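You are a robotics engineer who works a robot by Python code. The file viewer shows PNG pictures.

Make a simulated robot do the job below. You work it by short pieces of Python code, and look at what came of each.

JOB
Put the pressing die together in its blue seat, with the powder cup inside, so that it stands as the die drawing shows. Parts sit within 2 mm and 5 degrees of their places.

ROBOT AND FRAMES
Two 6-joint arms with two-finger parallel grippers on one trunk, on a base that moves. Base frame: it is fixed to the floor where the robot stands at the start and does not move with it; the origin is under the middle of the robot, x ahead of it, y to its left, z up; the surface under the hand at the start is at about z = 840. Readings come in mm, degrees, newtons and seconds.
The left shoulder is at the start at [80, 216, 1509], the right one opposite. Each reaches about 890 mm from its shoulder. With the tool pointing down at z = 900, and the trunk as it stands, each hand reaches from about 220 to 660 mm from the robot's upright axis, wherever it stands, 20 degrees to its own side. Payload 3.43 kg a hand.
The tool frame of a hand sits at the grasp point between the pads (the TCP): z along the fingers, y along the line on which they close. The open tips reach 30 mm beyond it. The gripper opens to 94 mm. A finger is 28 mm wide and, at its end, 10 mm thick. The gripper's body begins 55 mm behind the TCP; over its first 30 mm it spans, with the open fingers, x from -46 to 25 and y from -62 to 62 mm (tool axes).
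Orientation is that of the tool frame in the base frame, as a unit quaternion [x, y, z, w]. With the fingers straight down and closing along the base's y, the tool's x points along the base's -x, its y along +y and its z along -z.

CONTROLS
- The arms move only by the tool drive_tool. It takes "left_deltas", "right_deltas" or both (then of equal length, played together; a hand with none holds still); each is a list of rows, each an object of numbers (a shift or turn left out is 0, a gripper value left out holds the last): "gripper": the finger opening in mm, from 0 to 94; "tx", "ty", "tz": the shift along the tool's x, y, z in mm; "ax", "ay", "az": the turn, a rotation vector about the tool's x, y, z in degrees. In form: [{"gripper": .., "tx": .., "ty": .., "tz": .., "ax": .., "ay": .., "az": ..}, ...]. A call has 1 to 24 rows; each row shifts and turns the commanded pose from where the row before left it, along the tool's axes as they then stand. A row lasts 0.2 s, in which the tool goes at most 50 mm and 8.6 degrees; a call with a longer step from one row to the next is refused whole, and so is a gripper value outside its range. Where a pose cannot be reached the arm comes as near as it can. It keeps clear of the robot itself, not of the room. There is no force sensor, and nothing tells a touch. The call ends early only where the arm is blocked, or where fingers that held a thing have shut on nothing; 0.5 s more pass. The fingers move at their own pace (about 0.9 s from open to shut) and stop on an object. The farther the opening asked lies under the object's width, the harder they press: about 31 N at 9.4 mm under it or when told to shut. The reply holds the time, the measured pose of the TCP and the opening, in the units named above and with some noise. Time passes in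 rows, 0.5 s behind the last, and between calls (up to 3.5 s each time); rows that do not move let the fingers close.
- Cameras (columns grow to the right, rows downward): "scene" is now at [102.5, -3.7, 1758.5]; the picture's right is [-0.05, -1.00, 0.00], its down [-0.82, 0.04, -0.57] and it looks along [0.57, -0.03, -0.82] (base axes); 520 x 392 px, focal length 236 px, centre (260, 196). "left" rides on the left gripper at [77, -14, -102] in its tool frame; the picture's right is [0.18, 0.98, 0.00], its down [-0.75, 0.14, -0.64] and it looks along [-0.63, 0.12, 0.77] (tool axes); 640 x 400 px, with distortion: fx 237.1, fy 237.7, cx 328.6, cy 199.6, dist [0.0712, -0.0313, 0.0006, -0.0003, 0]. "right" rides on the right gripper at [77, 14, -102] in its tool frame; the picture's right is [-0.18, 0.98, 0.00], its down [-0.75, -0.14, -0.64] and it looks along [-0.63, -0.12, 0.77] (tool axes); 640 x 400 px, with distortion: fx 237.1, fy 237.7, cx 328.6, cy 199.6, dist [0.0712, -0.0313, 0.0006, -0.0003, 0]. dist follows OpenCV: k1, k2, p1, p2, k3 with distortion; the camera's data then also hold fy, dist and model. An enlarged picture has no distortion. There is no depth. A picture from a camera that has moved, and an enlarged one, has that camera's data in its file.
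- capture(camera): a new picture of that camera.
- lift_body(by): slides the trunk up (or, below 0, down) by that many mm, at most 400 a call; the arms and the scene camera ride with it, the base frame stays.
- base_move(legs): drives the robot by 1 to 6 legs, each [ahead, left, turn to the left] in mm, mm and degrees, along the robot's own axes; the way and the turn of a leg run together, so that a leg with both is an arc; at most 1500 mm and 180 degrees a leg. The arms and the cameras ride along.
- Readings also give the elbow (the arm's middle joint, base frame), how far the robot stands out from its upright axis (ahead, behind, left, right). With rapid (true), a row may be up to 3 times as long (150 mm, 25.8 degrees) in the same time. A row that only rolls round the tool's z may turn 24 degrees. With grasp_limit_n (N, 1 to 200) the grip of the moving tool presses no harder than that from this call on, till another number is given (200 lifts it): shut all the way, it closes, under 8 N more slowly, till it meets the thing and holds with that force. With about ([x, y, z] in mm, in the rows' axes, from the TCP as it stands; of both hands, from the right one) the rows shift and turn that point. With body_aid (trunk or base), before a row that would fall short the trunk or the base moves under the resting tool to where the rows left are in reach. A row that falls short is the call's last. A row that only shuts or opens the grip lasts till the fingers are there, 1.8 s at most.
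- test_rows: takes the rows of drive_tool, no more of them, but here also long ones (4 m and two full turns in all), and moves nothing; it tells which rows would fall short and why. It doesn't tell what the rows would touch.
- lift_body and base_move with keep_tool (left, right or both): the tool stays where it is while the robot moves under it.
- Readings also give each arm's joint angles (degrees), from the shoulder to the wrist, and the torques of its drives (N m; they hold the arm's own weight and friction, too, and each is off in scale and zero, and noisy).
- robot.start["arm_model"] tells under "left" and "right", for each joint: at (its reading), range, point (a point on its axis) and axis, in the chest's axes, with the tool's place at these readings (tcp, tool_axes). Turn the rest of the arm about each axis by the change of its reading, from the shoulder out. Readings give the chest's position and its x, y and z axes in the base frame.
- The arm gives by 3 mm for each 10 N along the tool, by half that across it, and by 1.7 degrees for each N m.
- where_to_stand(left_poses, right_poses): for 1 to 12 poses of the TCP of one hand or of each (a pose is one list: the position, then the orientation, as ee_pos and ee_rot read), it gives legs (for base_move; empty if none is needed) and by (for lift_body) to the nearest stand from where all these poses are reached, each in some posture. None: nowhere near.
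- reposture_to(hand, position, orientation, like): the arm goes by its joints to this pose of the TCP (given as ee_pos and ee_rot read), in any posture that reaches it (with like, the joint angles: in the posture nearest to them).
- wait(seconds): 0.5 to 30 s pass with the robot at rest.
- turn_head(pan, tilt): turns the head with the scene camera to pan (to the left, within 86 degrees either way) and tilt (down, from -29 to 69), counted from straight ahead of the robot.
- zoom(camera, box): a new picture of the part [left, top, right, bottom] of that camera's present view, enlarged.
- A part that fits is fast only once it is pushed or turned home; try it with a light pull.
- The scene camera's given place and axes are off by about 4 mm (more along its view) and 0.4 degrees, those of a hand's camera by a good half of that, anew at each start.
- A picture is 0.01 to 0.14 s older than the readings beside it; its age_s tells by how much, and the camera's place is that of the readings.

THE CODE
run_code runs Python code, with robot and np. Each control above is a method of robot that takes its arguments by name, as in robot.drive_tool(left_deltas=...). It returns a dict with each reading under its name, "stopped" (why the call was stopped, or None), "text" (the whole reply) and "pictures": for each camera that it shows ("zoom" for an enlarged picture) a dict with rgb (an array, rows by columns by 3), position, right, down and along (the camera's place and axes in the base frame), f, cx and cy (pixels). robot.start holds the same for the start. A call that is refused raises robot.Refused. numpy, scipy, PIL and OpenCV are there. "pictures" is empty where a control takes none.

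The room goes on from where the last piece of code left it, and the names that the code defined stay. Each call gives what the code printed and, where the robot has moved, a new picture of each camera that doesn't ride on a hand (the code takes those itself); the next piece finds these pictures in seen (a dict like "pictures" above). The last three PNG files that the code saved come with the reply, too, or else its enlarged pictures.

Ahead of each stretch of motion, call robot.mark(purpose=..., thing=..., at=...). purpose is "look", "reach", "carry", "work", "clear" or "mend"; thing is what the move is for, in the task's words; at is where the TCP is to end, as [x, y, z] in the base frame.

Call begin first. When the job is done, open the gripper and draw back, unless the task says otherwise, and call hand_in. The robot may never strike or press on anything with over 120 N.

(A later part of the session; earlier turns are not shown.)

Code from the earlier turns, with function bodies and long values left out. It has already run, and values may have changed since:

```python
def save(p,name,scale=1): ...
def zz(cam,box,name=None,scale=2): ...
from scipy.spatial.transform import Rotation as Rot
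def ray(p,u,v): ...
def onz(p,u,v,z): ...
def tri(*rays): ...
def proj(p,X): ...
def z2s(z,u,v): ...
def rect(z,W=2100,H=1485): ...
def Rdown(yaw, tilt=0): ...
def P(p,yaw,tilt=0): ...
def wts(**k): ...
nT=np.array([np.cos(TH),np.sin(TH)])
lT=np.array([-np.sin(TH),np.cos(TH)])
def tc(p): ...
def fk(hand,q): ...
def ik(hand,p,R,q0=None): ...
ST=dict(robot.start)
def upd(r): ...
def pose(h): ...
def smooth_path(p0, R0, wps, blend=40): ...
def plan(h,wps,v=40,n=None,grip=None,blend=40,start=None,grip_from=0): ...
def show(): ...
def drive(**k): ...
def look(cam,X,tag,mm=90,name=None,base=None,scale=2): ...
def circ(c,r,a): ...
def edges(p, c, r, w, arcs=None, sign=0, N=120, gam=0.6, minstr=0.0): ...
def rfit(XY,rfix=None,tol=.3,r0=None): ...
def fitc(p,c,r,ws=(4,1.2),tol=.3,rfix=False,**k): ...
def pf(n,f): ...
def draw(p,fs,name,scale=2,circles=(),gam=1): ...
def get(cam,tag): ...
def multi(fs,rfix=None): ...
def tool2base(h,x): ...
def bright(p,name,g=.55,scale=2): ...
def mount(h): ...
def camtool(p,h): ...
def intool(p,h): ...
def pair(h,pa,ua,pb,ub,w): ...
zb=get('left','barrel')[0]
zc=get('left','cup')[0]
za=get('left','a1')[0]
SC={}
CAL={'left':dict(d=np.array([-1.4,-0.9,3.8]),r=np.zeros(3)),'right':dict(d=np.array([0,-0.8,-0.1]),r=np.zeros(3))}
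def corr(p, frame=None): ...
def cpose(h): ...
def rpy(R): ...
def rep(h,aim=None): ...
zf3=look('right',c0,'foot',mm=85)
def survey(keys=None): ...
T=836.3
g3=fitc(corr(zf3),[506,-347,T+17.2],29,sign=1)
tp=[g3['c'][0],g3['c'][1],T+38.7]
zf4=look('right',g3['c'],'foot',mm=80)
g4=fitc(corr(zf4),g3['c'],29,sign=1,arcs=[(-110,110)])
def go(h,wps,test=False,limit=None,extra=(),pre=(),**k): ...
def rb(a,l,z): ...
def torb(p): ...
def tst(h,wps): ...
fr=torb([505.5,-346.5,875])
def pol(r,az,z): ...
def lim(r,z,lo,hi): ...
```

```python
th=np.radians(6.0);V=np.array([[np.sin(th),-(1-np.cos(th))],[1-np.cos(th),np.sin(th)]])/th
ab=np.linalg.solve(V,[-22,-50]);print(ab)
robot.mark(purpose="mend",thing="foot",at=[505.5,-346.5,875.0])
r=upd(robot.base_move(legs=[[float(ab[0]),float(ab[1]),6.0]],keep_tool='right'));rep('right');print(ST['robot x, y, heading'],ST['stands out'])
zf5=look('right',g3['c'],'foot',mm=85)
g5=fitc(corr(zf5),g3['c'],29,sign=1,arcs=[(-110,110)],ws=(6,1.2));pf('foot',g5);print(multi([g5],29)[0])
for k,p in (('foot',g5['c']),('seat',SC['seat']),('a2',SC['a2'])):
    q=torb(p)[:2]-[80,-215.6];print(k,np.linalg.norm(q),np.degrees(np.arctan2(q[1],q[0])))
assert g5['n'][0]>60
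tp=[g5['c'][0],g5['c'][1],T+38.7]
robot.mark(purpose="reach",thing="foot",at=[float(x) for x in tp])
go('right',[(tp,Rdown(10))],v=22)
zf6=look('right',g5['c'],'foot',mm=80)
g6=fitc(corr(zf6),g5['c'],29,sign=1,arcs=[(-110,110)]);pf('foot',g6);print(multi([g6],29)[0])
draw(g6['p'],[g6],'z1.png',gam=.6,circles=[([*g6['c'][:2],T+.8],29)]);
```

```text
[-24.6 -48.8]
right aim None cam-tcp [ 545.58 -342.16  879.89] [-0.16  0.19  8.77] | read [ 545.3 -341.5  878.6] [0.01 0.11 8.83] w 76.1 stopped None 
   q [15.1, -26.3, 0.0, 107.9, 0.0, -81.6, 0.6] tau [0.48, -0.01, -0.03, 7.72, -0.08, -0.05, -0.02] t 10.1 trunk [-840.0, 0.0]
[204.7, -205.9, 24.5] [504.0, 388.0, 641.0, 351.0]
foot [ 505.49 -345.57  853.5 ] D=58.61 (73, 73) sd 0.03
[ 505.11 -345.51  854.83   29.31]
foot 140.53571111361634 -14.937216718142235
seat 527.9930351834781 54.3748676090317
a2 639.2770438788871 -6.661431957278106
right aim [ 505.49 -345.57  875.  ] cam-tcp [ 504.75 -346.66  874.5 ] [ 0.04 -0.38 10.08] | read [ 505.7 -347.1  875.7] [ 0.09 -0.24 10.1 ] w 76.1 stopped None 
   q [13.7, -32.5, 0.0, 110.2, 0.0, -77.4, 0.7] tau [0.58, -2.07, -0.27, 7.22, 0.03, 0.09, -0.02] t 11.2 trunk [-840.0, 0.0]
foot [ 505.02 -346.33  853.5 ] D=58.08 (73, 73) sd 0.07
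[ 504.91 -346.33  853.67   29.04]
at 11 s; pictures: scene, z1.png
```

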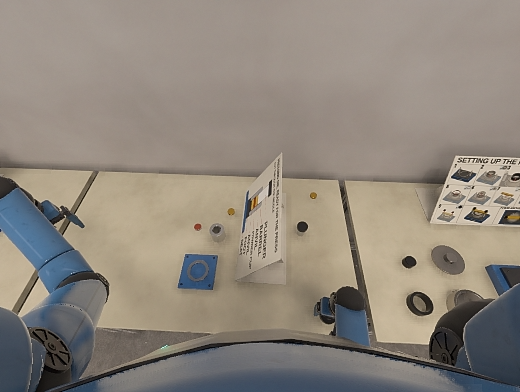

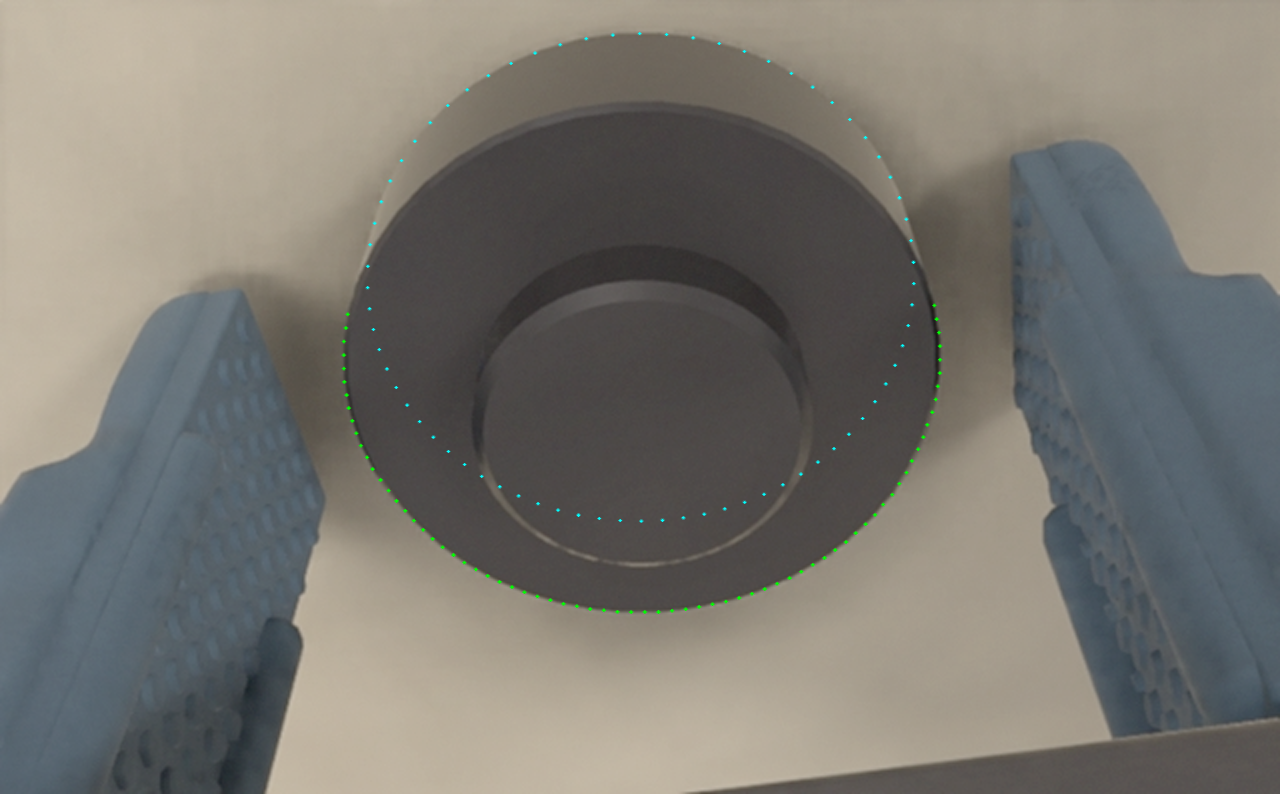

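```python
def grip(h,w,limit=None,hold=0):
    kw={h+'_deltas':[{'gripper':float(w)}]+[{}]*hold}
    if limit: kw['grasp_limit_n']=limit
    r=upd(robot.drive_tool(**kw));rep(h);return r
def ft(d,l,z): return np.r_[d*nT+l*lT,z]
CARD=np.array([ft(d,-150-153*s,T+265*s) for d in np.linspace(467,886,43) for s in np.linspace(0,1,31)])
def segd(P,a,b):
    t=np.clip((P-a)@(b-a)/((b-a)@(b-a)),0,1);return np.linalg.norm(P-a-t[:,None]*(b-a),axis=1).min()
def rollout(h,rows,start=None):
    p,R=start or cpose(h);out=[]
    for r in rows:
        p=p+R.apply([r.get(k,0) for k in('tx','ty','tz')]);R=R*Rot.from_rotvec([r.get(k,0) for k in('ax','ay','az')],degrees=True);out.append((p,R))
    return out
def caps(h,p,R,dz=0):
    x,y,hd=ST['robot x, y, heading'];Rb=Rot.from_euler('z',hd,degrees=True);o=np.array([x,y,ST['chest position'][2]+dz])
    q,e=ik(h,Rb.inv().apply(p-o),Rb.inv()*R,ST[h+'_joint angles']);pts=[o+Rb.apply(k) for k in fk(h,q)[2]]
    t=lambda *v:p+R.apply(v)
    return q,[(pts[1],pts[3],60),(pts[3],pts[5],52),(pts[5],t(0,0,-90),52),(t(-10,-45,-75),t(-10,45,-75),38),(t(0,-35,10),t(0,35,10),30),(t(85,0,-110),t(60,0,-130),30)]
def clear(h,rows,start=None,dz=0):
    o=[]
    for p,R in rollout(h,rows,start):
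        q,C=caps(h,p,R,dz);o.append(round(min(segd(CARD,a,b)-r for a,b,r in C)))
    return o
def mutual(PL,PR,dz=0):
    o=[]
    for l,r in zip(PL,PR):
        A=caps('left',*l,dz)[1];B=caps('right',*r,dz)[1]
        o.append(round(min(segd(np.linspace(a,b,20),c,d)-r1-r2 for a,b,r1 in A for c,d,r2 in B)))
    return o
def pol(r,az,z,h='right',yaw=None): return rb(80+r*np.cos(np.radians(az)),(-215.6 if h=='right' else 215.6)+r*np.sin(np.radians(az)),z),Rdown(ST['robot x, y, heading'][2]+az if yaw is None else yaw)
grip('right',46)
zg=look('right',g6['c'],'footheld',mm=80)
g7=fitc(corr(zg),g6['c'],29,arcs=[(-60,60),(120,240)],ws=(2,.8));pf('foot',g7);print(multi([g7],29)[0])
draw(g7['p'],[g7],'z1.png',gam=.6)
survey(['seat'])
SEAT=np.array([470.5,148.5,T+20])
YR=72
wp=[pol(150,-12,945,yaw=12),pol(225,45,955,yaw=55),pol(400,54,955,yaw=68),([*SEAT[:2],928],Rdown(YR))]
rows=go('right',wp,test=True,blend=[40,80,60]);print(clear('right',rows));print(mutual([cpose('left')]*len(rows),rollout('right',rows)))
```

```text
right aim None cam-tcp [ 504.73 -346.49  874.39] [ 0.02 -0.37 10.08] | read [ 505.7 -346.9  875.5] [ 0.09 -0.24 10.1 ] w 57.4 stopped None 
   q [13.7, -32.4, 0.0, 110.2, 0.0, -77.4, 0.7] tau [0.37, -1.64, -0.1, 7.66, -0.07, 0.13, 0.04] t 11.9 trunk [-840.0, 0.0]
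foot [ 505.3  -346.76  853.5 ] D=58.30 (82, 82) sd 0.05
[ 504.9  -346.76  854.12   29.15]
seat moved [-0.11  0.12  0.  ] [468.68 149.28 860.  ] D=80.38 (116, 120) sd 0.16
18 every row is in reach
[155, 150, 130, 108, 89, 66, 50, 39, 30, 5, -1, 2, 19, 46, 73, 94, 103, 109]
[308, 309, 310, 311, 311, 311, 311, 311, 289, 259, 230, 202, 176, 154, 137, 127, 123, 123]
at 12 s; pictures: scene, z1.png
```

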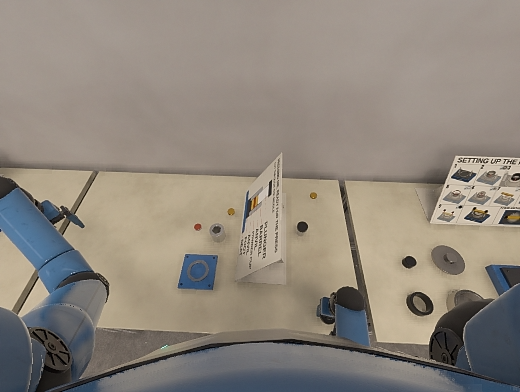

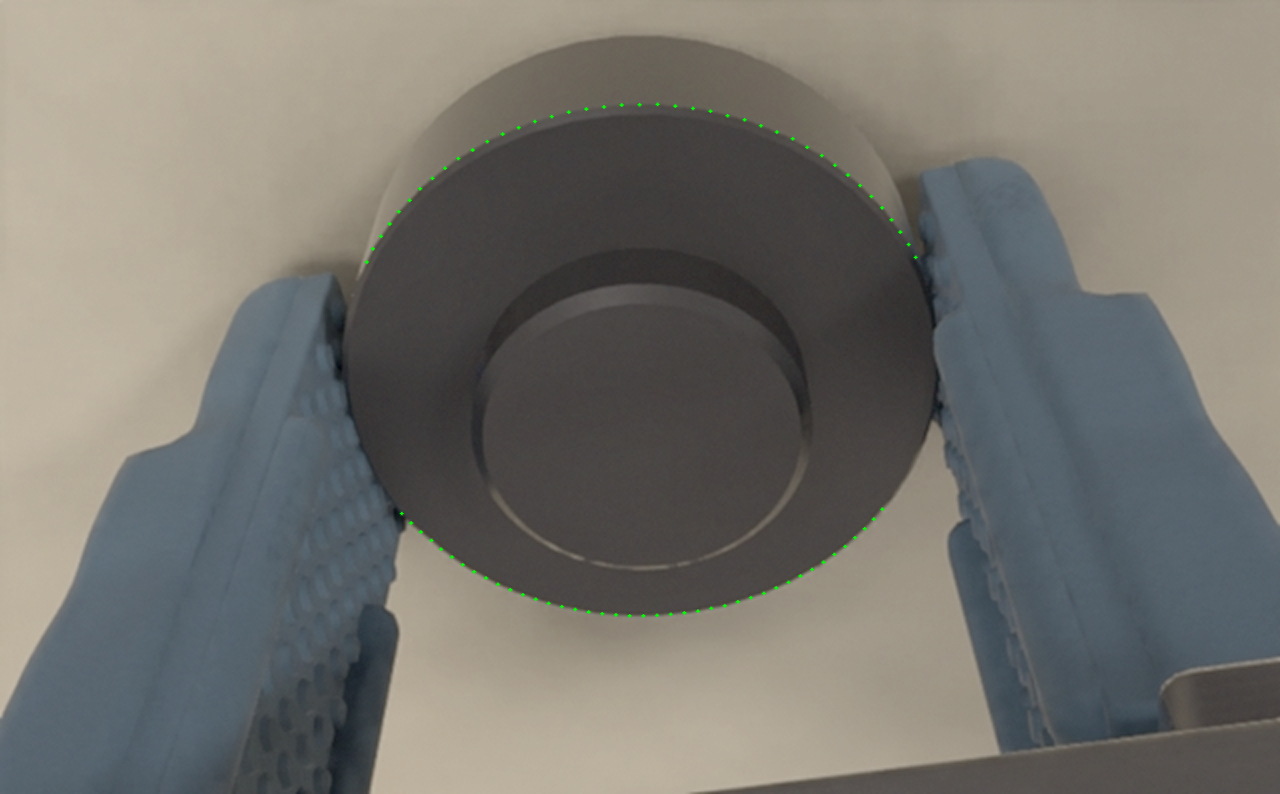

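```python
for YR in (18,30):
    wp=[pol(145,-12,935,yaw=12),pol(165,52,945,yaw=15),pol(310,57.5,945,yaw=18),pol(410,55,945,yaw=(18+YR)/2),([*SEAT[:2],928],Rdown(YR))]
    rows=go('right',wp,test=True,blend=[40,70,50,50]);print(clear('right',rows));print(mutual([cpose('left')]*len(rows),rollout('right',rows)))
print([caps('right',*x)[0].round().tolist() for x in rollout('right',rows)])
```

```text
18 every row is in reach
[155, 150, 132, 113, 100, 92, 85, 80, 70, 61, 47, 42, 35, 43, 63, 85, 99, 105]
[308, 309, 311, 311, 311, 311, 311, 291, 261, 232, 206, 184, 165, 148, 134, 126, 123, 123]
18 every row is in reach
[155, 150, 132, 113, 100, 92, 85, 80, 70, 61, 47, 40, 33, 42, 63, 86, 100, 105]
[308, 309, 311, 311, 311, 311, 311, 291, 261, 232, 206, 184, 165, 148, 134, 126, 123, 123]
[[15.0, -33.0, 0.0, 112.0, 0.0, -79.0, -1.0], [13.0, -34.0, 0.0, 117.0, 0.0, -83.0, 0.0], [6.0, -35.0, 0.0, 122.0, -0.0, -87.0, 7.0], [-8.0, -36.0, 0.0, 124.0, 0.0, -87.0, 20.0], [-25.0, -36.0, 0.0, 124.0, 0.0, -88.0, 36.0], [-39.0, -34.0, 0.0, 123.0, 0.0, -90.0, 49.0], [-48.0, -30.0, 0.0, 122.0, 0.0, -92.0, 58.0], [-53.0, -24.0, 0.0, 119.0, 0.0, -94.0, 62.0], [-56.0, -19.0, 0.0, 115.0, 0.0, -96.0, 64.0], [-57.0, -13.0, 0.0, 110.0, 0.0, -97.0, 64.0], [-57.0, -7.0, 0.0, 104.0, 0.0, -98.0, 63.0], [-56.0, -1.0, 0.0, 98.0, 0.0, -97.0, 60.0], [-55.0, 5.0, 0.0, 91.0, 0.0, -96.0, 57.0], [-55.0, 11.0, 0.0, 83.0, 0.0, -94.0, 55.0], [-55.0, 18.0, 0.0, 73.0, 0.0, -91.0, 52.0], [-54.0, 24.0, 0.0, 62.0, 0.0, -86.0, 50.0], [-54.0, 29.0, 0.0, 54.0, 0.0, -83.0, 49.0], [-54.0, 31.0, 0.0, 50.0, 0.0, -81.0, 49.0]]
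at 12 s; pictures: scene
```

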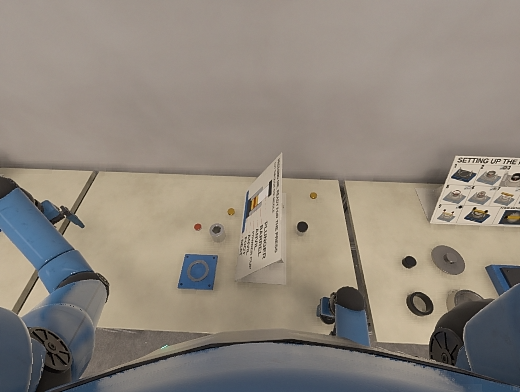

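```python
YR=18
wp=[pol(145,-12,935,yaw=12),pol(165,52,945,yaw=15),pol(310,57.5,945,yaw=18),pol(410,55,940,yaw=18),([*SEAT[:2],915],Rdown(YR))]
robot.mark(purpose="carry",thing="foot",at=[float(SEAT[0]),float(SEAT[1]),889.0])
go('right',wp,blend=[40,70,50,50],v=36)
zs1=look('right',[*SEAT[:2],875],'seatR',mm=115);bright(zs1,'z1.png',g=.7)
```

```text
right aim [470.5 148.5 915. ] cam-tcp [471.92 148.93 914.19] [ 0.17  0.2  17.87] | read [471.2 148.4 916. ] [ 0.13  0.1  18.19] w 57.4 stopped None 
   q [-54.1, 33.0, 0.0, 44.7, 0.2, -77.5, 60.4] tau [0.07, 17.5, -0.03, 8.74, -0.06, -0.1, 0.02] t 16.2 trunk [-840.0, 0.0]
at 16 s; pictures: scene, z1.png
```

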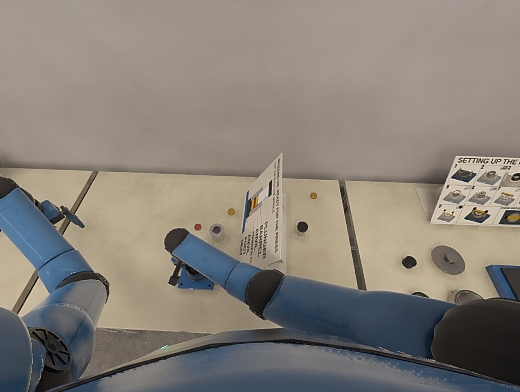

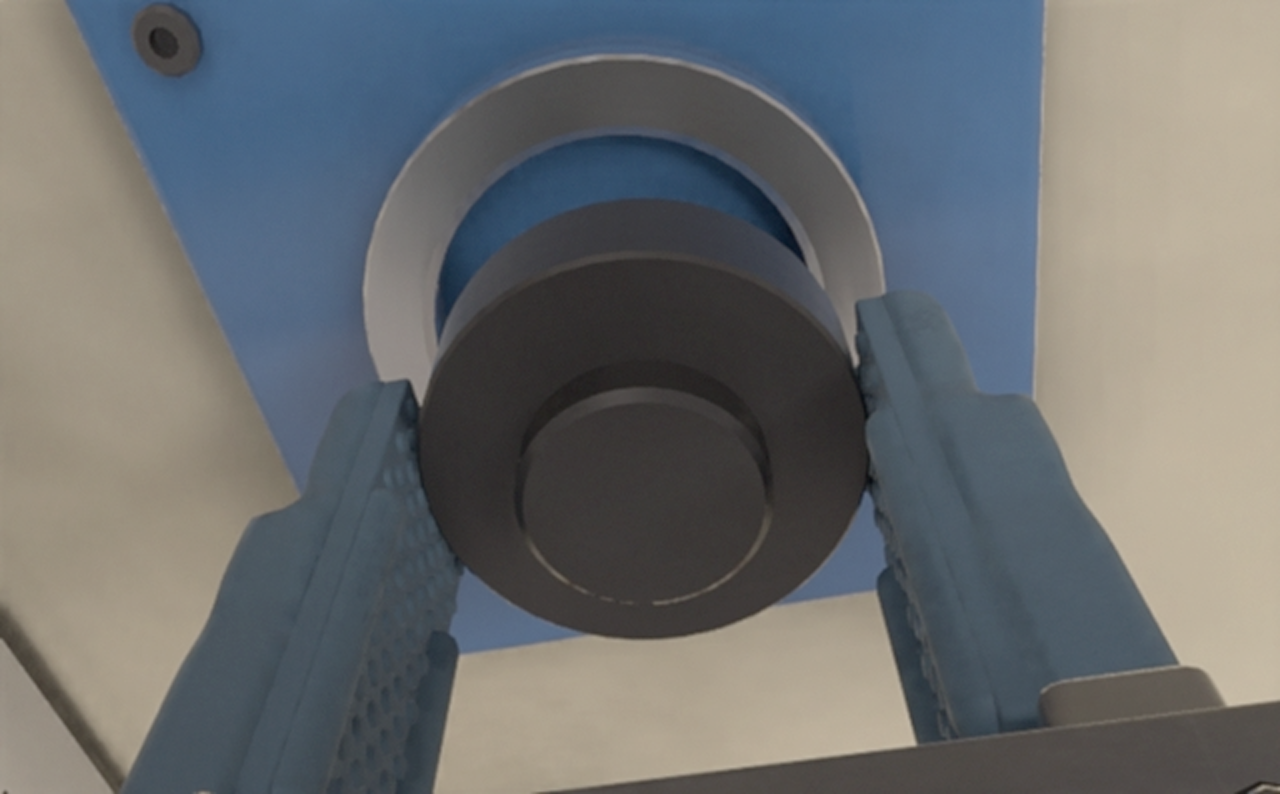

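```python
p=corr(zs1);tp,R=cpose('right')
hf=fitc(p,[*tp[:2],tp[2]-20.4],29,arcs=[(-60,60),(120,240)],ws=(2,.8));pf('foot',hf);hfc=multi([hf],29)[0];print(hfc,R.inv().apply(hfc[:3]-tp))
print('before',camtool(zg,'right')[1].inv().apply(multi([g7],29)[0][:3]-camtool(zg,'right')[0]))
ro=fitc(p,[*SEAT[:2],T+19.5],40,arcs=[(85,275)],ws=(4,1),sign=-1);pf('ring out',ro);print(multi([ro],40)[0])
ri=fitc(p,[*ro['c'][:2],T+18.5],30.3,arcs=[(120,240)],ws=(2,1),sign=1);pf('ring in',ri)
draw(p,[hf,ro,ri],'z1.png',gam=.7)
zq=look('right',[*(SEAT[:2]-25*nT),858],'seatR2',mm=50);bright(zq,'z2.png',g=.8)
zq2=look('right',[*(SEAT[:2]-10*nT),850],'seatR3',mm=170);bright(zq2,'z3.png',g=.8)
```

```text
foot [472.44 148.84 893.79] D=56.89 (66, 82) sd 0.04
[473.93 149.04 891.42  28.45] [-2.04 -0.57 22.75]
before [ 0.01 -0.3  20.27]
ring out [471.94 145.98 855.8 ] D=79.92 (56, 61) sd 0.03
[472.02 145.99 855.63  39.96]
ring in [471.77 145.91 854.8 ] D=58.53 (41, 41) sd 0.02
at 16 s; pictures: z1.png, z2.png, z3.png
```

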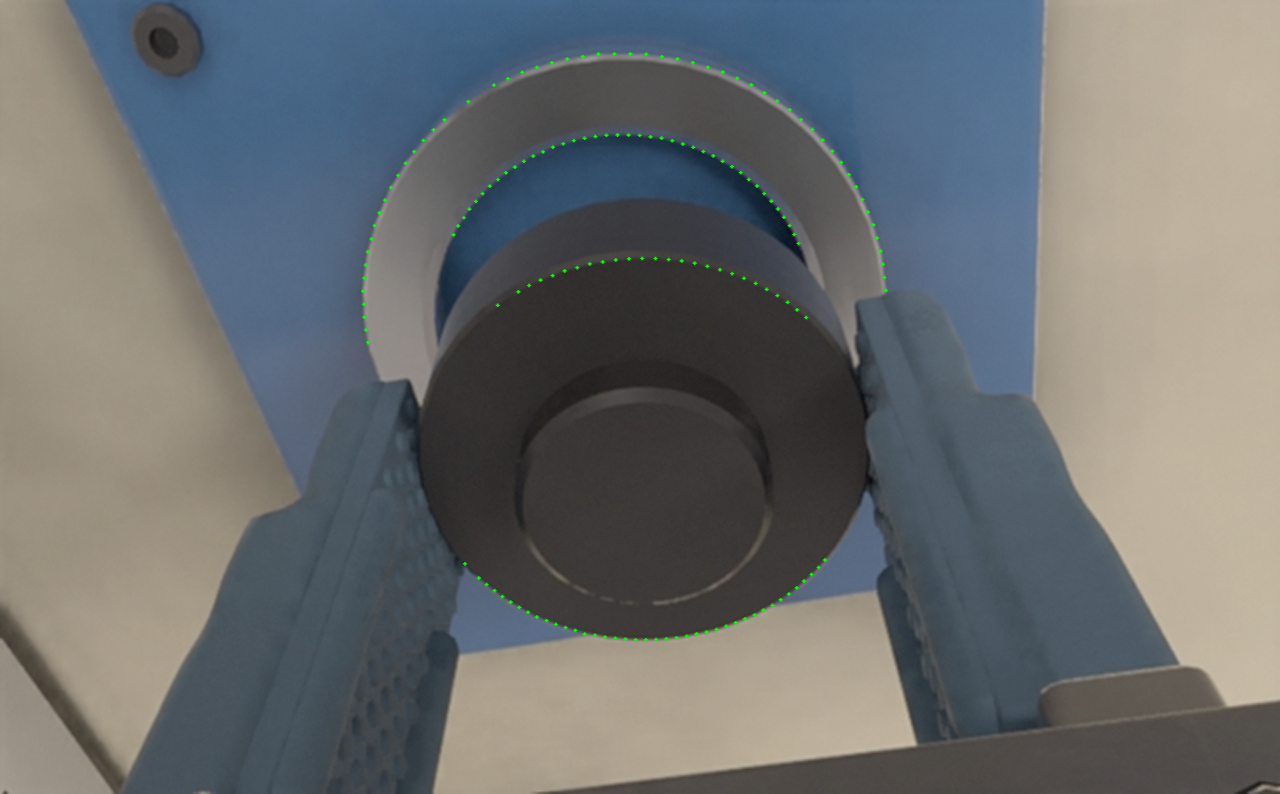

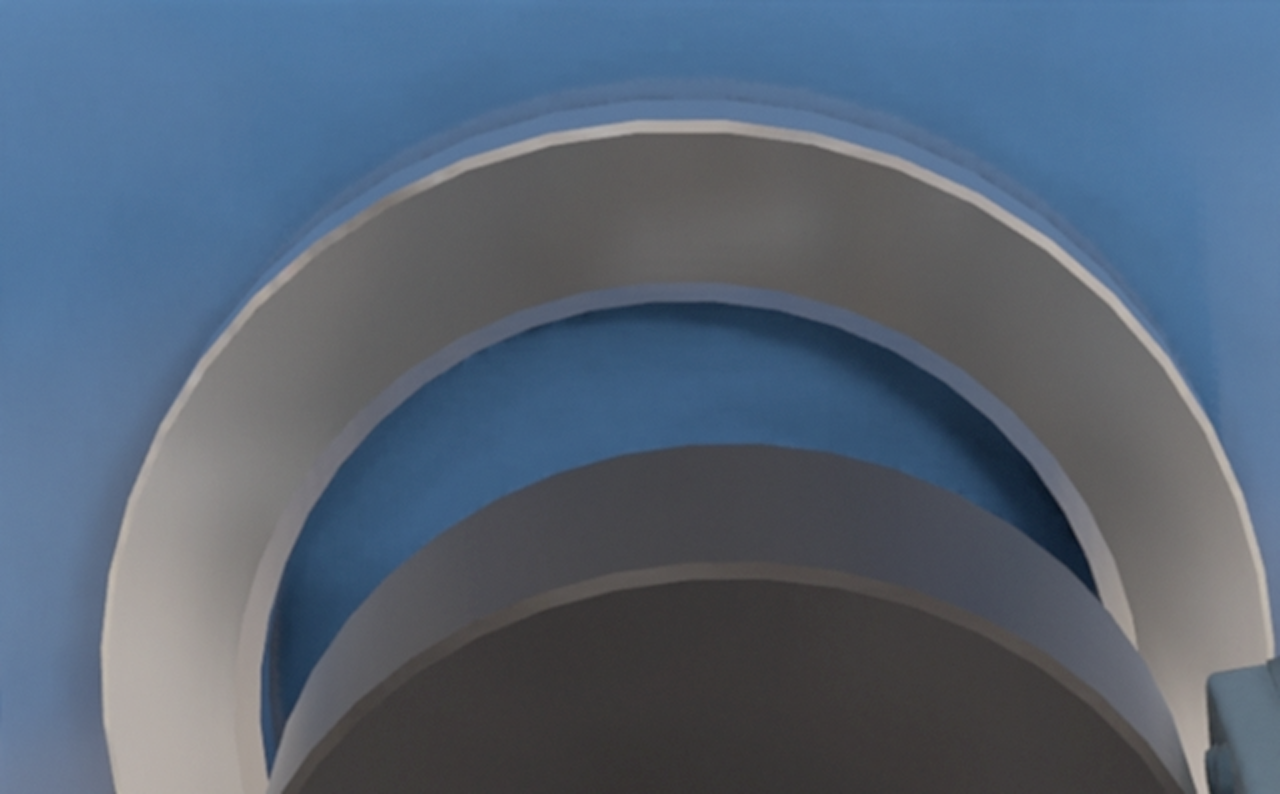

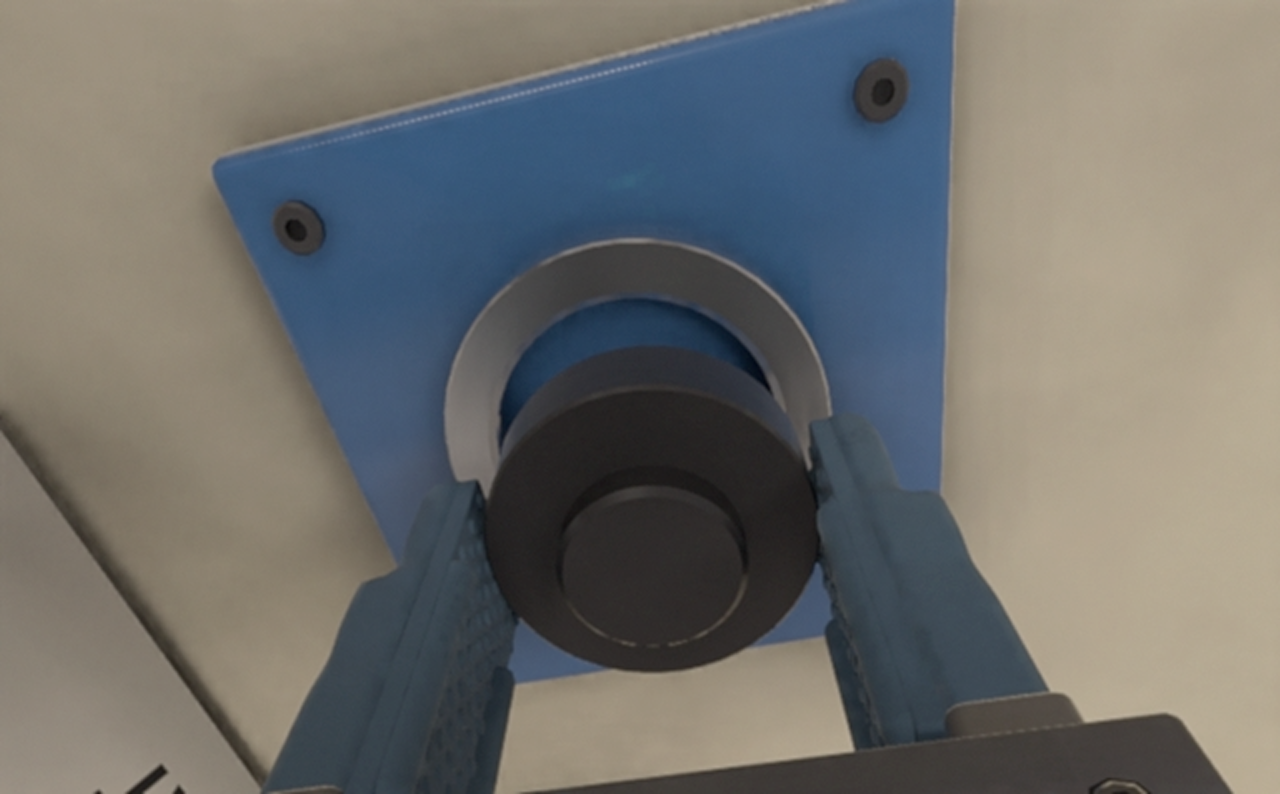

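```python
def held(z,h,zt,r,arcs,ws=(1.5,.6),**k):
    # circle in the tool frame (axis along the tool); returns tool x,y at depth zt and diameter
    fr=(np.zeros(3),Rdown(0));p=corr(z,fr);f=fitc(p,[0,0,-zt],r,arcs=arcs,ws=ws,**k);f['tool']=Rdown(0).inv().apply(f['c']);return f
for z in (zg,zs1):
    f=held(z,'right',20.3,29,[(-55,55)],rfix=True);print(f['tool'],f['n'],f['sd'])
HF=f['tool']
def aim(c,off,R): return np.array(c)-R.apply(off)
Rt=Rdown(YR);ring=multi([ro],40)[0]
tp=aim([ring[0],ring[1],ring[2]+.5+2.5+17.2],HF,Rt)
go('right',[(tp+[0,0,8],Rt),(tp,Rt)],v=10)
def ringfit(h,c0,name='z1.png',arcs=[(95,265)]):
    z=look(h,[*(np.array(c0[:2])-10*nT),865],'ring',mm=95);p=corr(z)
    f=fitc(p,c0[:3],40,arcs=arcs,ws=(3,.8),sign=-1);m=multi([f],40)[0];pf('ring',f);print('ring3d',m);draw(p,[f],name,gam=.7);return m,z,f
m,z,f=ringfit('right',ring)
f2=held(z,'right',20.3,29,[(-55,55)],rfix=True);tp,R=cpose('right');print('foot',f2['tool'],tp+R.apply(f2['tool']+[0,0,17.2]))
```

```text
[ 0.11 -0.28 20.3 ] (37, 37) 0.03911528729668666
[ 0.09 -0.25 20.3 ] (37, 37) 0.0795800872135645
right aim [472.03 146.25 896.13] cam-tcp [473.05 146.19 897.7 ] [ 0.34  0.16 18.05] | read [472.9 146.7 897.1] [ 0.24  0.08 18.19] w 57.4 stopped None 
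   q [-54.0, 34.2, 0.0, 39.0, 0.2, -73.0, 60.3] tau [0.44, 17.61, 0.11, 8.87, -0.04, -0.12, -0.01] t 17.0 trunk [-840.0, 0.0]
ring [473.41 146.17 855.63] D=80.44 (52, 54) sd 0.03
ring3d [472.99 146.1  856.42  40.22]
foot [ 0.1  -0.28 20.3 ] [472.87 146.08 860.2 ]
at 17 s; pictures: scene, z1.png
```

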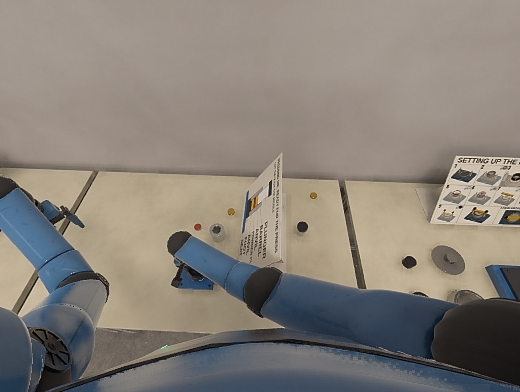

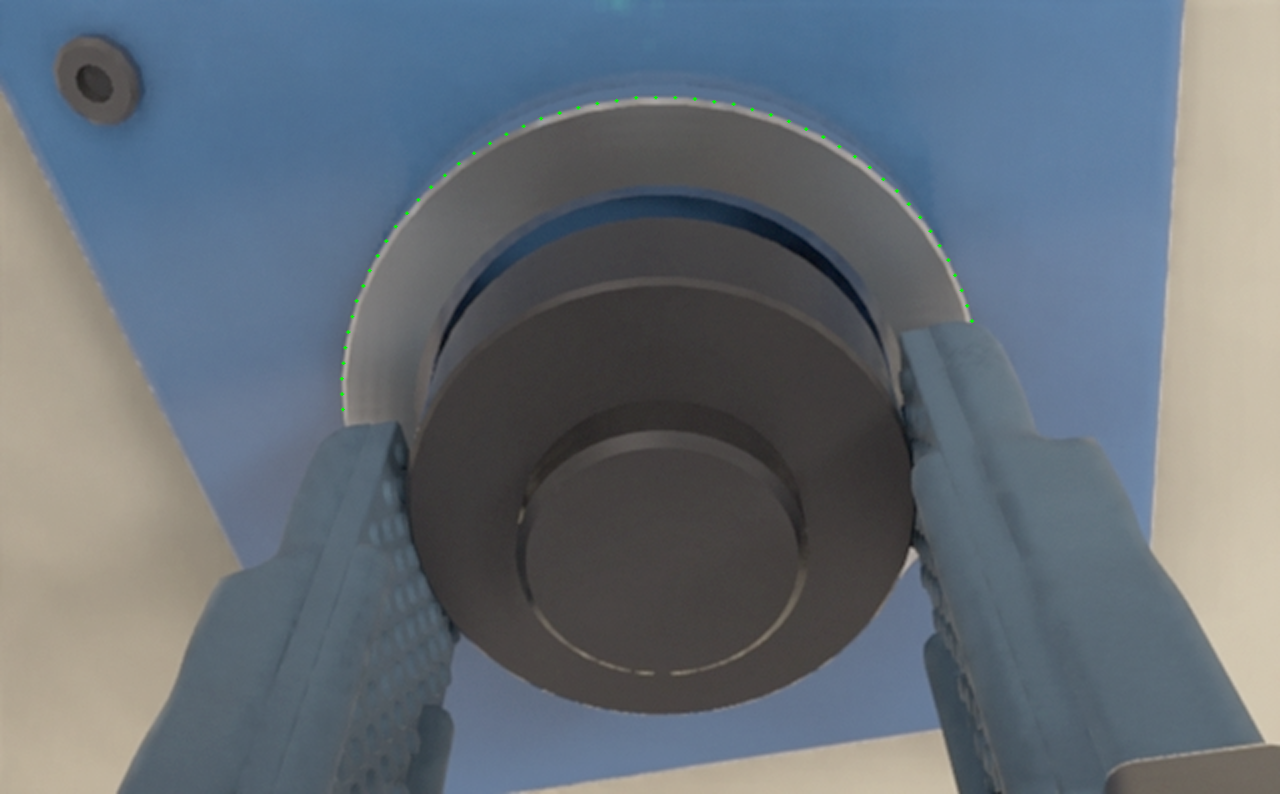

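```python
tp,R=cpose('right')
go('right',[(tp+[.1,0,-10.2],R)],v=4)
m,z,f=ringfit('right',m)
f2=held(z,'right',20.3,29,[(-55,55)],rfix=True);tp,R=cpose('right');print('foot',f2['tool'],tp+R.apply(f2['tool']+[0,0,17.2]),'floor',m[2]-5.5)
```

```text
right aim [473.15 146.19 887.5 ] cam-tcp [472.46 146.98 889.72] [-0.07 -0.   18.05] | read [472.4 146.7 890. ] [ 0.    0.   18.19] w 57.4 stopped None 
   q [-54.1, 36.4, 0.0, 33.5, 0.0, -70.0, 60.4] tau [0.45, 14.44, 0.11, 7.16, 0.31, 0.75, -0.06] t 18.3 trunk [-840.0, 0.0]
ring [472.51 146.73 856.42] D=79.85 (49, 49) sd 0.03
ring3d [472.65 146.75 856.16  39.92]
foot [ 0.09 -0.25 20.3 ] [472.46 146.68 852.22] floor 850.661098448275
at 18 s; pictures: scene, z1.png
```

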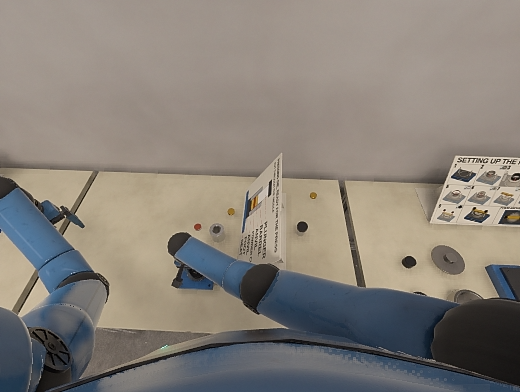

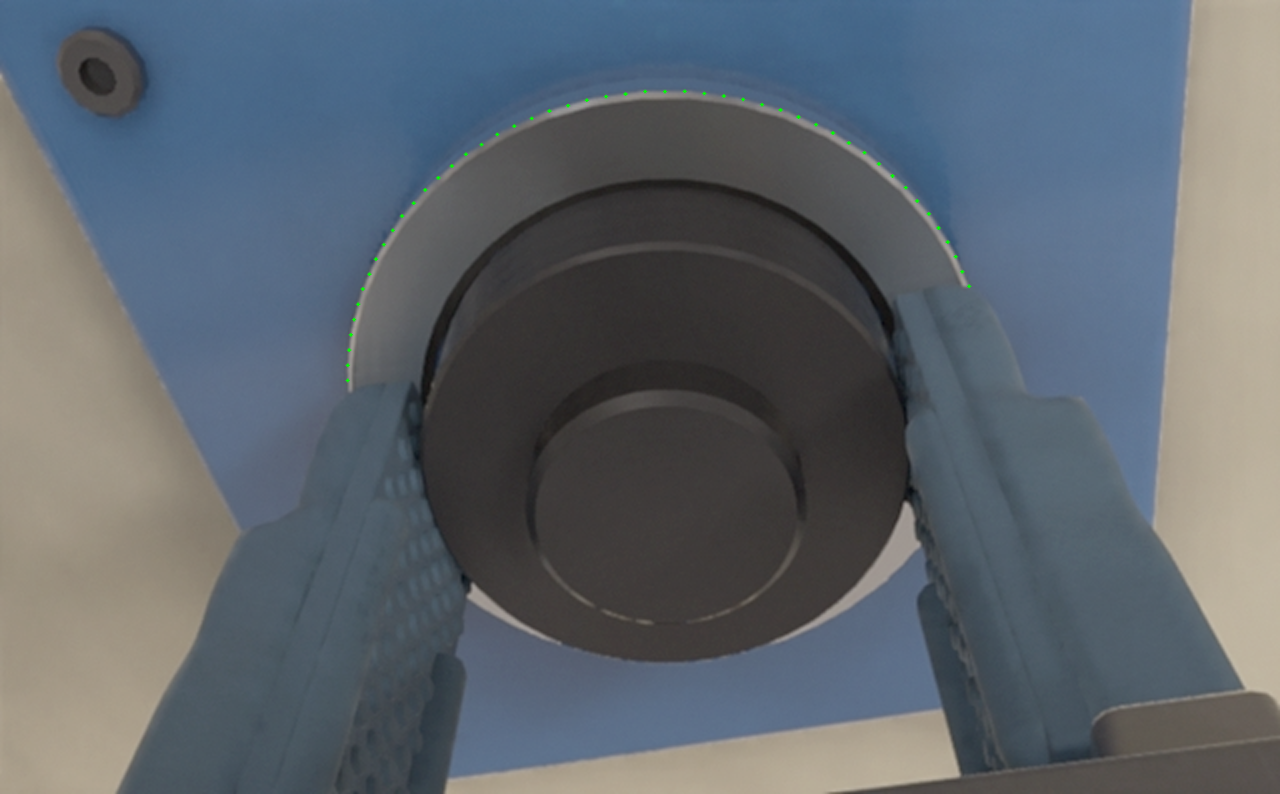

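```python
tp,R=cpose('right')
robot.mark(purpose="clear",thing="foot",at=[float(tp[0]),float(tp[1]),935.0])
grip('right',72)
m1,zA,fA=ringfit('right',m,name='z2.png')
f=fitc(corr(zA),[*m1[:2],m1[2]+12],29,arcs=[(-60,60)],ws=(2,.7),sign=1);pf('foot far',f)
f_=fitc(corr(zA),f['c'],29,arcs=[(-100,100)],ws=(1,.5),sign=1);pf('foot',f_);print(multi([f_],29)[0])
tp,R=cpose('right')
go('right',[([tp[0],tp[1],935],R)],v=22)
m2,zB,fB=ringfit('right',m,arcs=[(40,320)])
f=fitc(corr(zB),[*m2[:2],m2[2]+12],29,arcs=[(-100,100)],ws=(2,.7),sign=1);pf('foot',f);print(multi([f],29)[0])
draw(corr(zB),[fB,f],'z1.png',gam=.7);
```

```text
right aim None cam-tcp [471.74 147.78 889.41] [ 0.05 -0.02 17.98] | read [472.2 145.7 889.8] [ 0.    0.   18.19] w 72.4 stopped None 
   q [-54.1, 36.6, 0.0, 33.2, 0.0, -69.8, 60.5] tau [0.16, 13.42, -0.02, 5.08, -0.24, 0.35, 0.03] t 19.0 trunk [-840.0, 0.0]
ring [471.88 146.37 856.16] D=79.79 (51, 53) sd 0.03
ring3d [472.08 146.4  855.8   39.89]
foot far [471.81 146.95 867.8 ] D=57.42 (41, 41) sd 0.03
foot [471.64 146.9  867.8 ] D=57.71 (67, 67) sd 0.04
[472.03 146.95 867.19  28.85]
right aim [471.74 147.78 935.  ] cam-tcp [472.56 145.52 932.77] [ 0.07  0.01 18.06] | read [472.4 146.4 932.1] [ 0.11 -0.02 18.19] w 72.4 stopped None 
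   q [-54.1, 31.0, 0.0, 51.3, 0.0, -82.2, 60.5] tau [0.34, 16.05, 0.21, 7.28, -0.04, -0.05, 0.01] t 20.2 trunk [-840.0, 0.0]
ring [473.55 145.88 856.16] D=80.24 (91, 93) sd 0.07
ring3d [473.32 145.84 856.68  40.12]
foot [473.08 146.4  868.68] D=57.93 (64, 67) sd 0.04
[473.17 146.41 868.5   28.97]
at 20 s; pictures: scene, z2.png, z1.png
```

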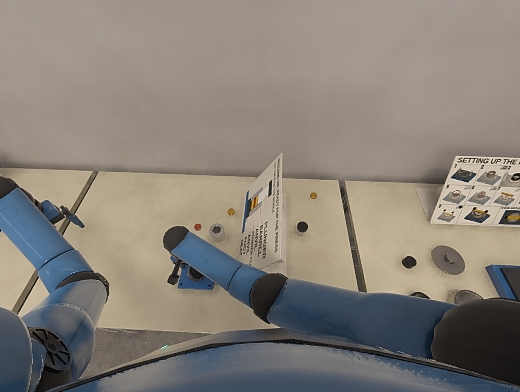

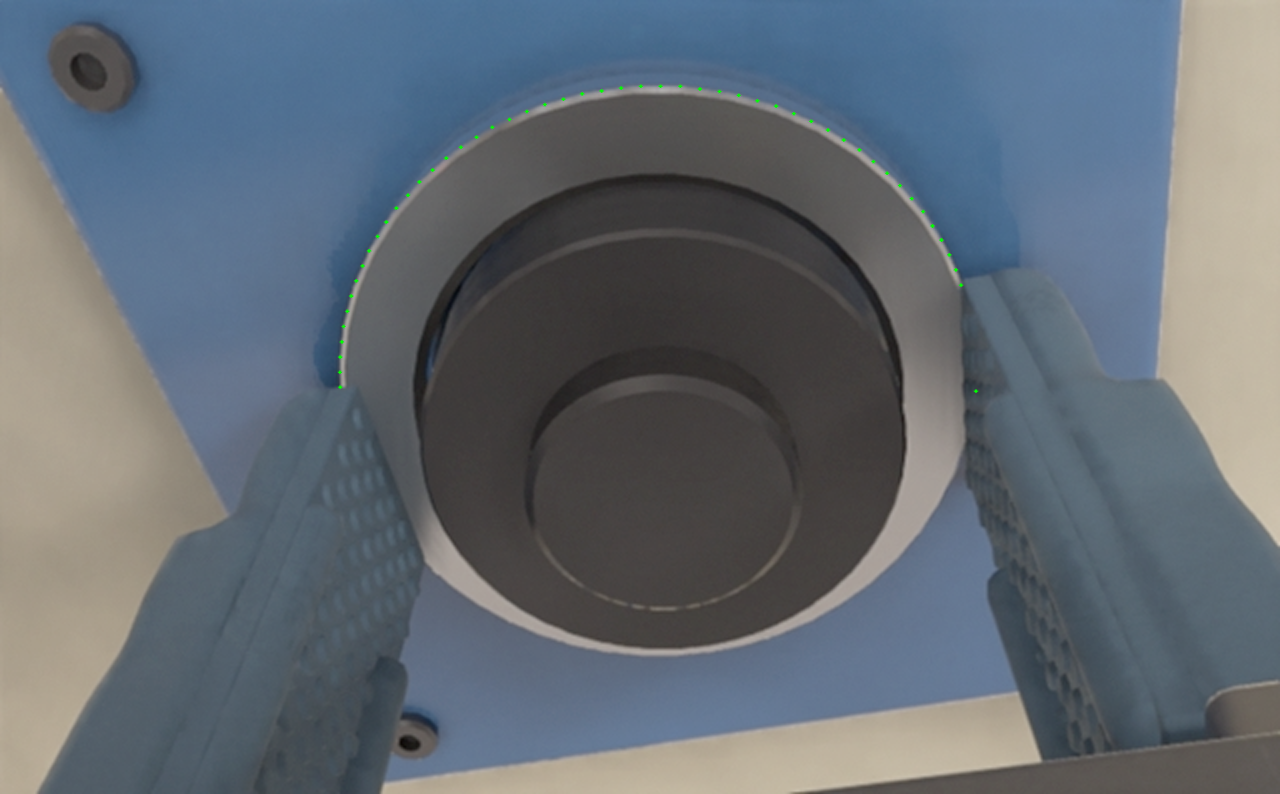

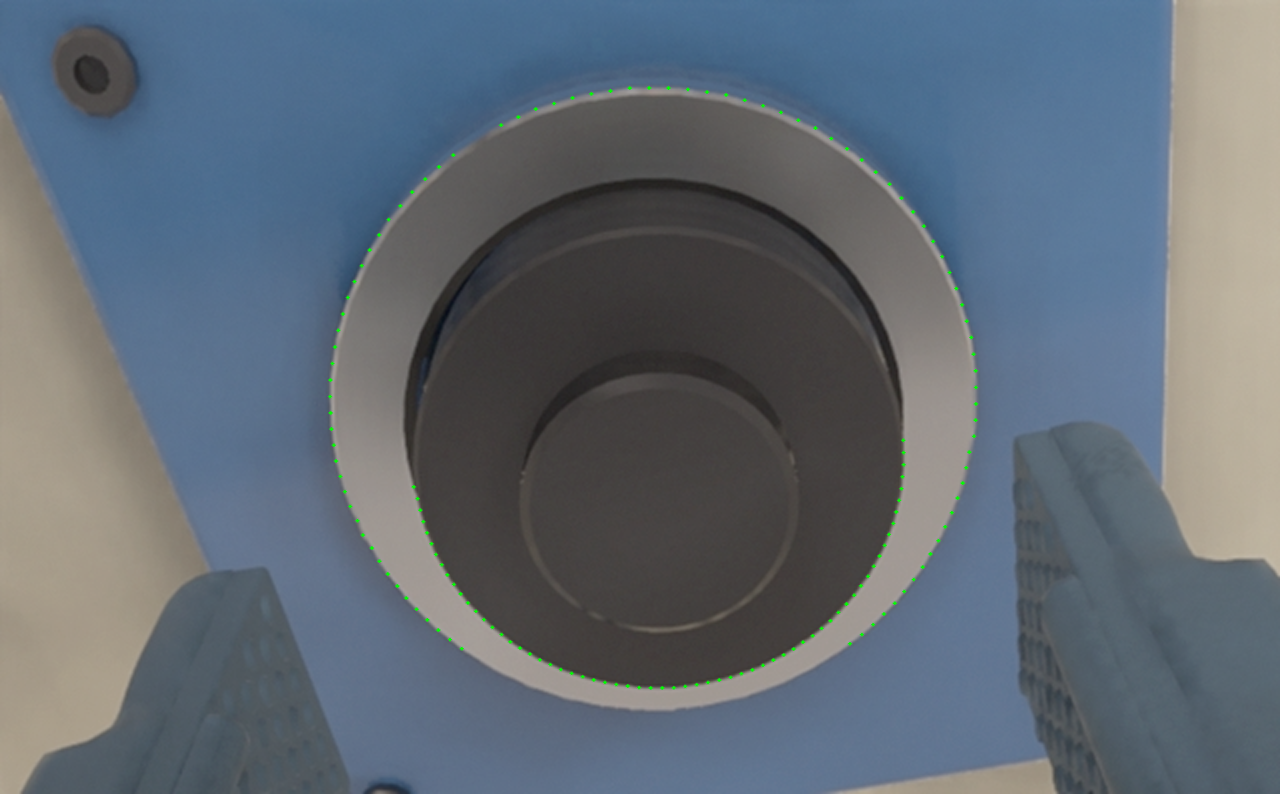

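```python
FOOT=np.array([472.6,146.7,868.0])
fa=fitc(corr(za),[756,144,T+11.3],15.9,arcs=[(-100,100)],ws=(5,1.2));pf('a1',fa)
fc=fitc(corr(zc),[636,244,T+10],15.1,ws=(5,1.2));pf('cup',fc)
fb=fitc(corr(zb),[633,143,T+61.2],29,ws=(5,1.2));pf('barrel',fb)
A1=fa['c'].copy();CUP=fc['c'].copy();BAR=fb['c'].copy();A2=np.array([SC['a2'][0]+3,SC['a2'][1]-3.5,T+11.3]);PL=np.array([SC['pl'][0]+3.5,SC['pl'][1]-3,T+63.3])
print(tc(A1),tc(A2),tc(PL),tc(BAR),tc(CUP))
YL=18.3
wr=[pol(410,55,948,yaw=18),pol(310,57.5,950,yaw=18),pol(165,52,955,yaw=18),pol(170,-5,975,yaw=18),pol(450,-7,1040,yaw=18),([*A2[:2],1125],Rdown(18))]
rr=plan('right',wr,start=cpose('right'),blend=[50,50,70,70,80],n=24,grip=50)
print(max(np.linalg.norm([r['tx'],r['ty'],r['tz']]) for r in rr))
rr=plan('right',wr,start=cpose('right'),blend=[50,50,70,70,80],v=48,grip=50);print(len(rr))
wl=[pol(560,15,1112,'left',yaw=38),([*A1[:2],1125],Rdown(YL))]
rl=plan('left',wl,start=cpose('left'),blend=150,v=45,grip=48);print(len(rl))
rl=[{}]*(len(rr)-len(rl))+rl
print(clear('right',rr));print(clear('left',rl));print(mutual(rollout('left',rl),rollout('right',rr)))
print(robot.test_rows(left_deltas=rl[:24],right_deltas=rr[:24])['text'])
for h,A,y in (('right',A2,18),('left',A1,YL)):
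    for z in (895,869):
        q,C=caps(h,np.r_[A[:2],z],Rdown(y),-230);print(h,q,[round(segd(CARD,a,b)-r) for a,b,r in C],C[0][1])
```

```text
a1 [757.59 143.89 847.6 ] D=31.98 (67, 67) sd 0.06
cup [636.09 243.26 846.3 ] D=30.40 (120, 120) sd 0.02
barrel [633.17 142.84 897.5 ] D=58.04 (99, 120) sd 0.05
[ 764.46 -101.27  847.6 ] [ 873.52 -474.87  847.6 ] [ 681.45 -407.2   899.6 ] [646.   -63.19 897.5 ] [680.3   31.23 846.3 ]
47.17359348194708
24
15
[95, 75, 48, 36, 43, 54, 68, 80, 83, 82, 82, 83, 83, 83, 83, 83, 84, 86, 90, 95, 104, 106, 107, 108]
[395, 395, 395, 395, 395, 395, 395, 395, 395, 391, 380, 366, 354, 342, 330, 318, 305, 289, 255, 219, 183, 150, 129, 121]
[125, 130, 145, 165, 188, 218, 252, 288, 311, 311, 311, 311, 311, 311, 311, 311, 311, 311, 311, 311, 285, 252, 234, 228]
every row is in reach
right [  7.02  56.24   0.    38.89   0.   -95.14  -0.52] [107, 115, 120, 138, 197, 158] [ 673.63 -272.57 1108.48]
right [  7.02  57.     0.    32.68   0.   -89.69  -0.52] [108, 116, 122, 151, 210, 170] [ 675.77 -271.9  1112.79]
left [ -12.54   41.9     0.     66.63    0.   -108.54    6.34] [112, 119, 65, 32, 7, 97] [ 451.58   79.08 1034.12]
left [ -12.54   41.01    0.     63.54    0.   -104.56    6.34] [110, 109, 52, 19, -7, 84] [ 447.85   78.29 1029.99]
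at 20 s; pictures: scene
```

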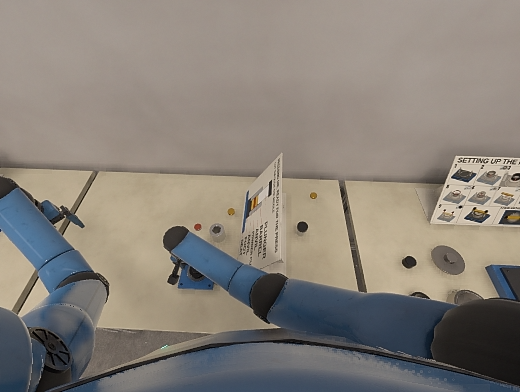

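```python
robot.mark(purpose="reach",thing="anvils",at=[float(A2[0]),float(A2[1]),869.0])
r=upd(robot.drive_tool(left_deltas=rl,right_deltas=rr));rep('left',wl[-1][0]);rep('right',wr[-1][0])
def anv(h,c,name,mm=110,arcs=[(-100,100)],ws=(6,1.2)):
    z=look(h,c,'anvil',mm=mm);f=fitc(corr(z),c,15.95,arcs=arcs,ws=ws);pf(h+' anvil',f);draw(f['p'],[f],name);return f
fa1=anv('left',A1,'z1.png',mm=160);fa2=anv('right',A2,'z2.png',mm=160)
```

```text
left aim [ 757.59  143.89 1125.  ] cam-tcp [ 757.2   140.75 1125.46] [ 0.05  0.12 18.49] | read [ 755.8  142.  1125.4] [ 0.13  0.09 18.42] w 48.4 stopped None 
   q [-12.5, 41.8, 0.0, 67.0, -0.1, -109.0, 6.3] tau [-0.41, 15.99, 0.08, 6.57, 0.22, -0.04, -0.13] t 25.5 trunk [-840.0, 0.0]
right aim [ 978.45 -176.58 1125.  ] cam-tcp [ 977.95 -175.16 1126.59] [ 0.03  0.15 18.03] | read [ 977.4 -174.8 1124.8] [ 0.02  0.11 18.19] w 50.4 stopped None 
   q [6.6, 56.4, 0.0, 38.9, 0.0, -95.3, -0.2] tau [0.47, 20.45, 0.03, 7.99, -0.06, -0.13, -0.03] t 25.5 trunk [-840.0, 0.0]
left anvil [758.88 144.7  847.6 ] D=31.97 (67, 67) sd 0.02
right anvil [ 980.72 -174.27  847.6 ] D=31.96 (67, 67) sd 0.04
at 25 s; pictures: scene, z1.png, z2.png
```

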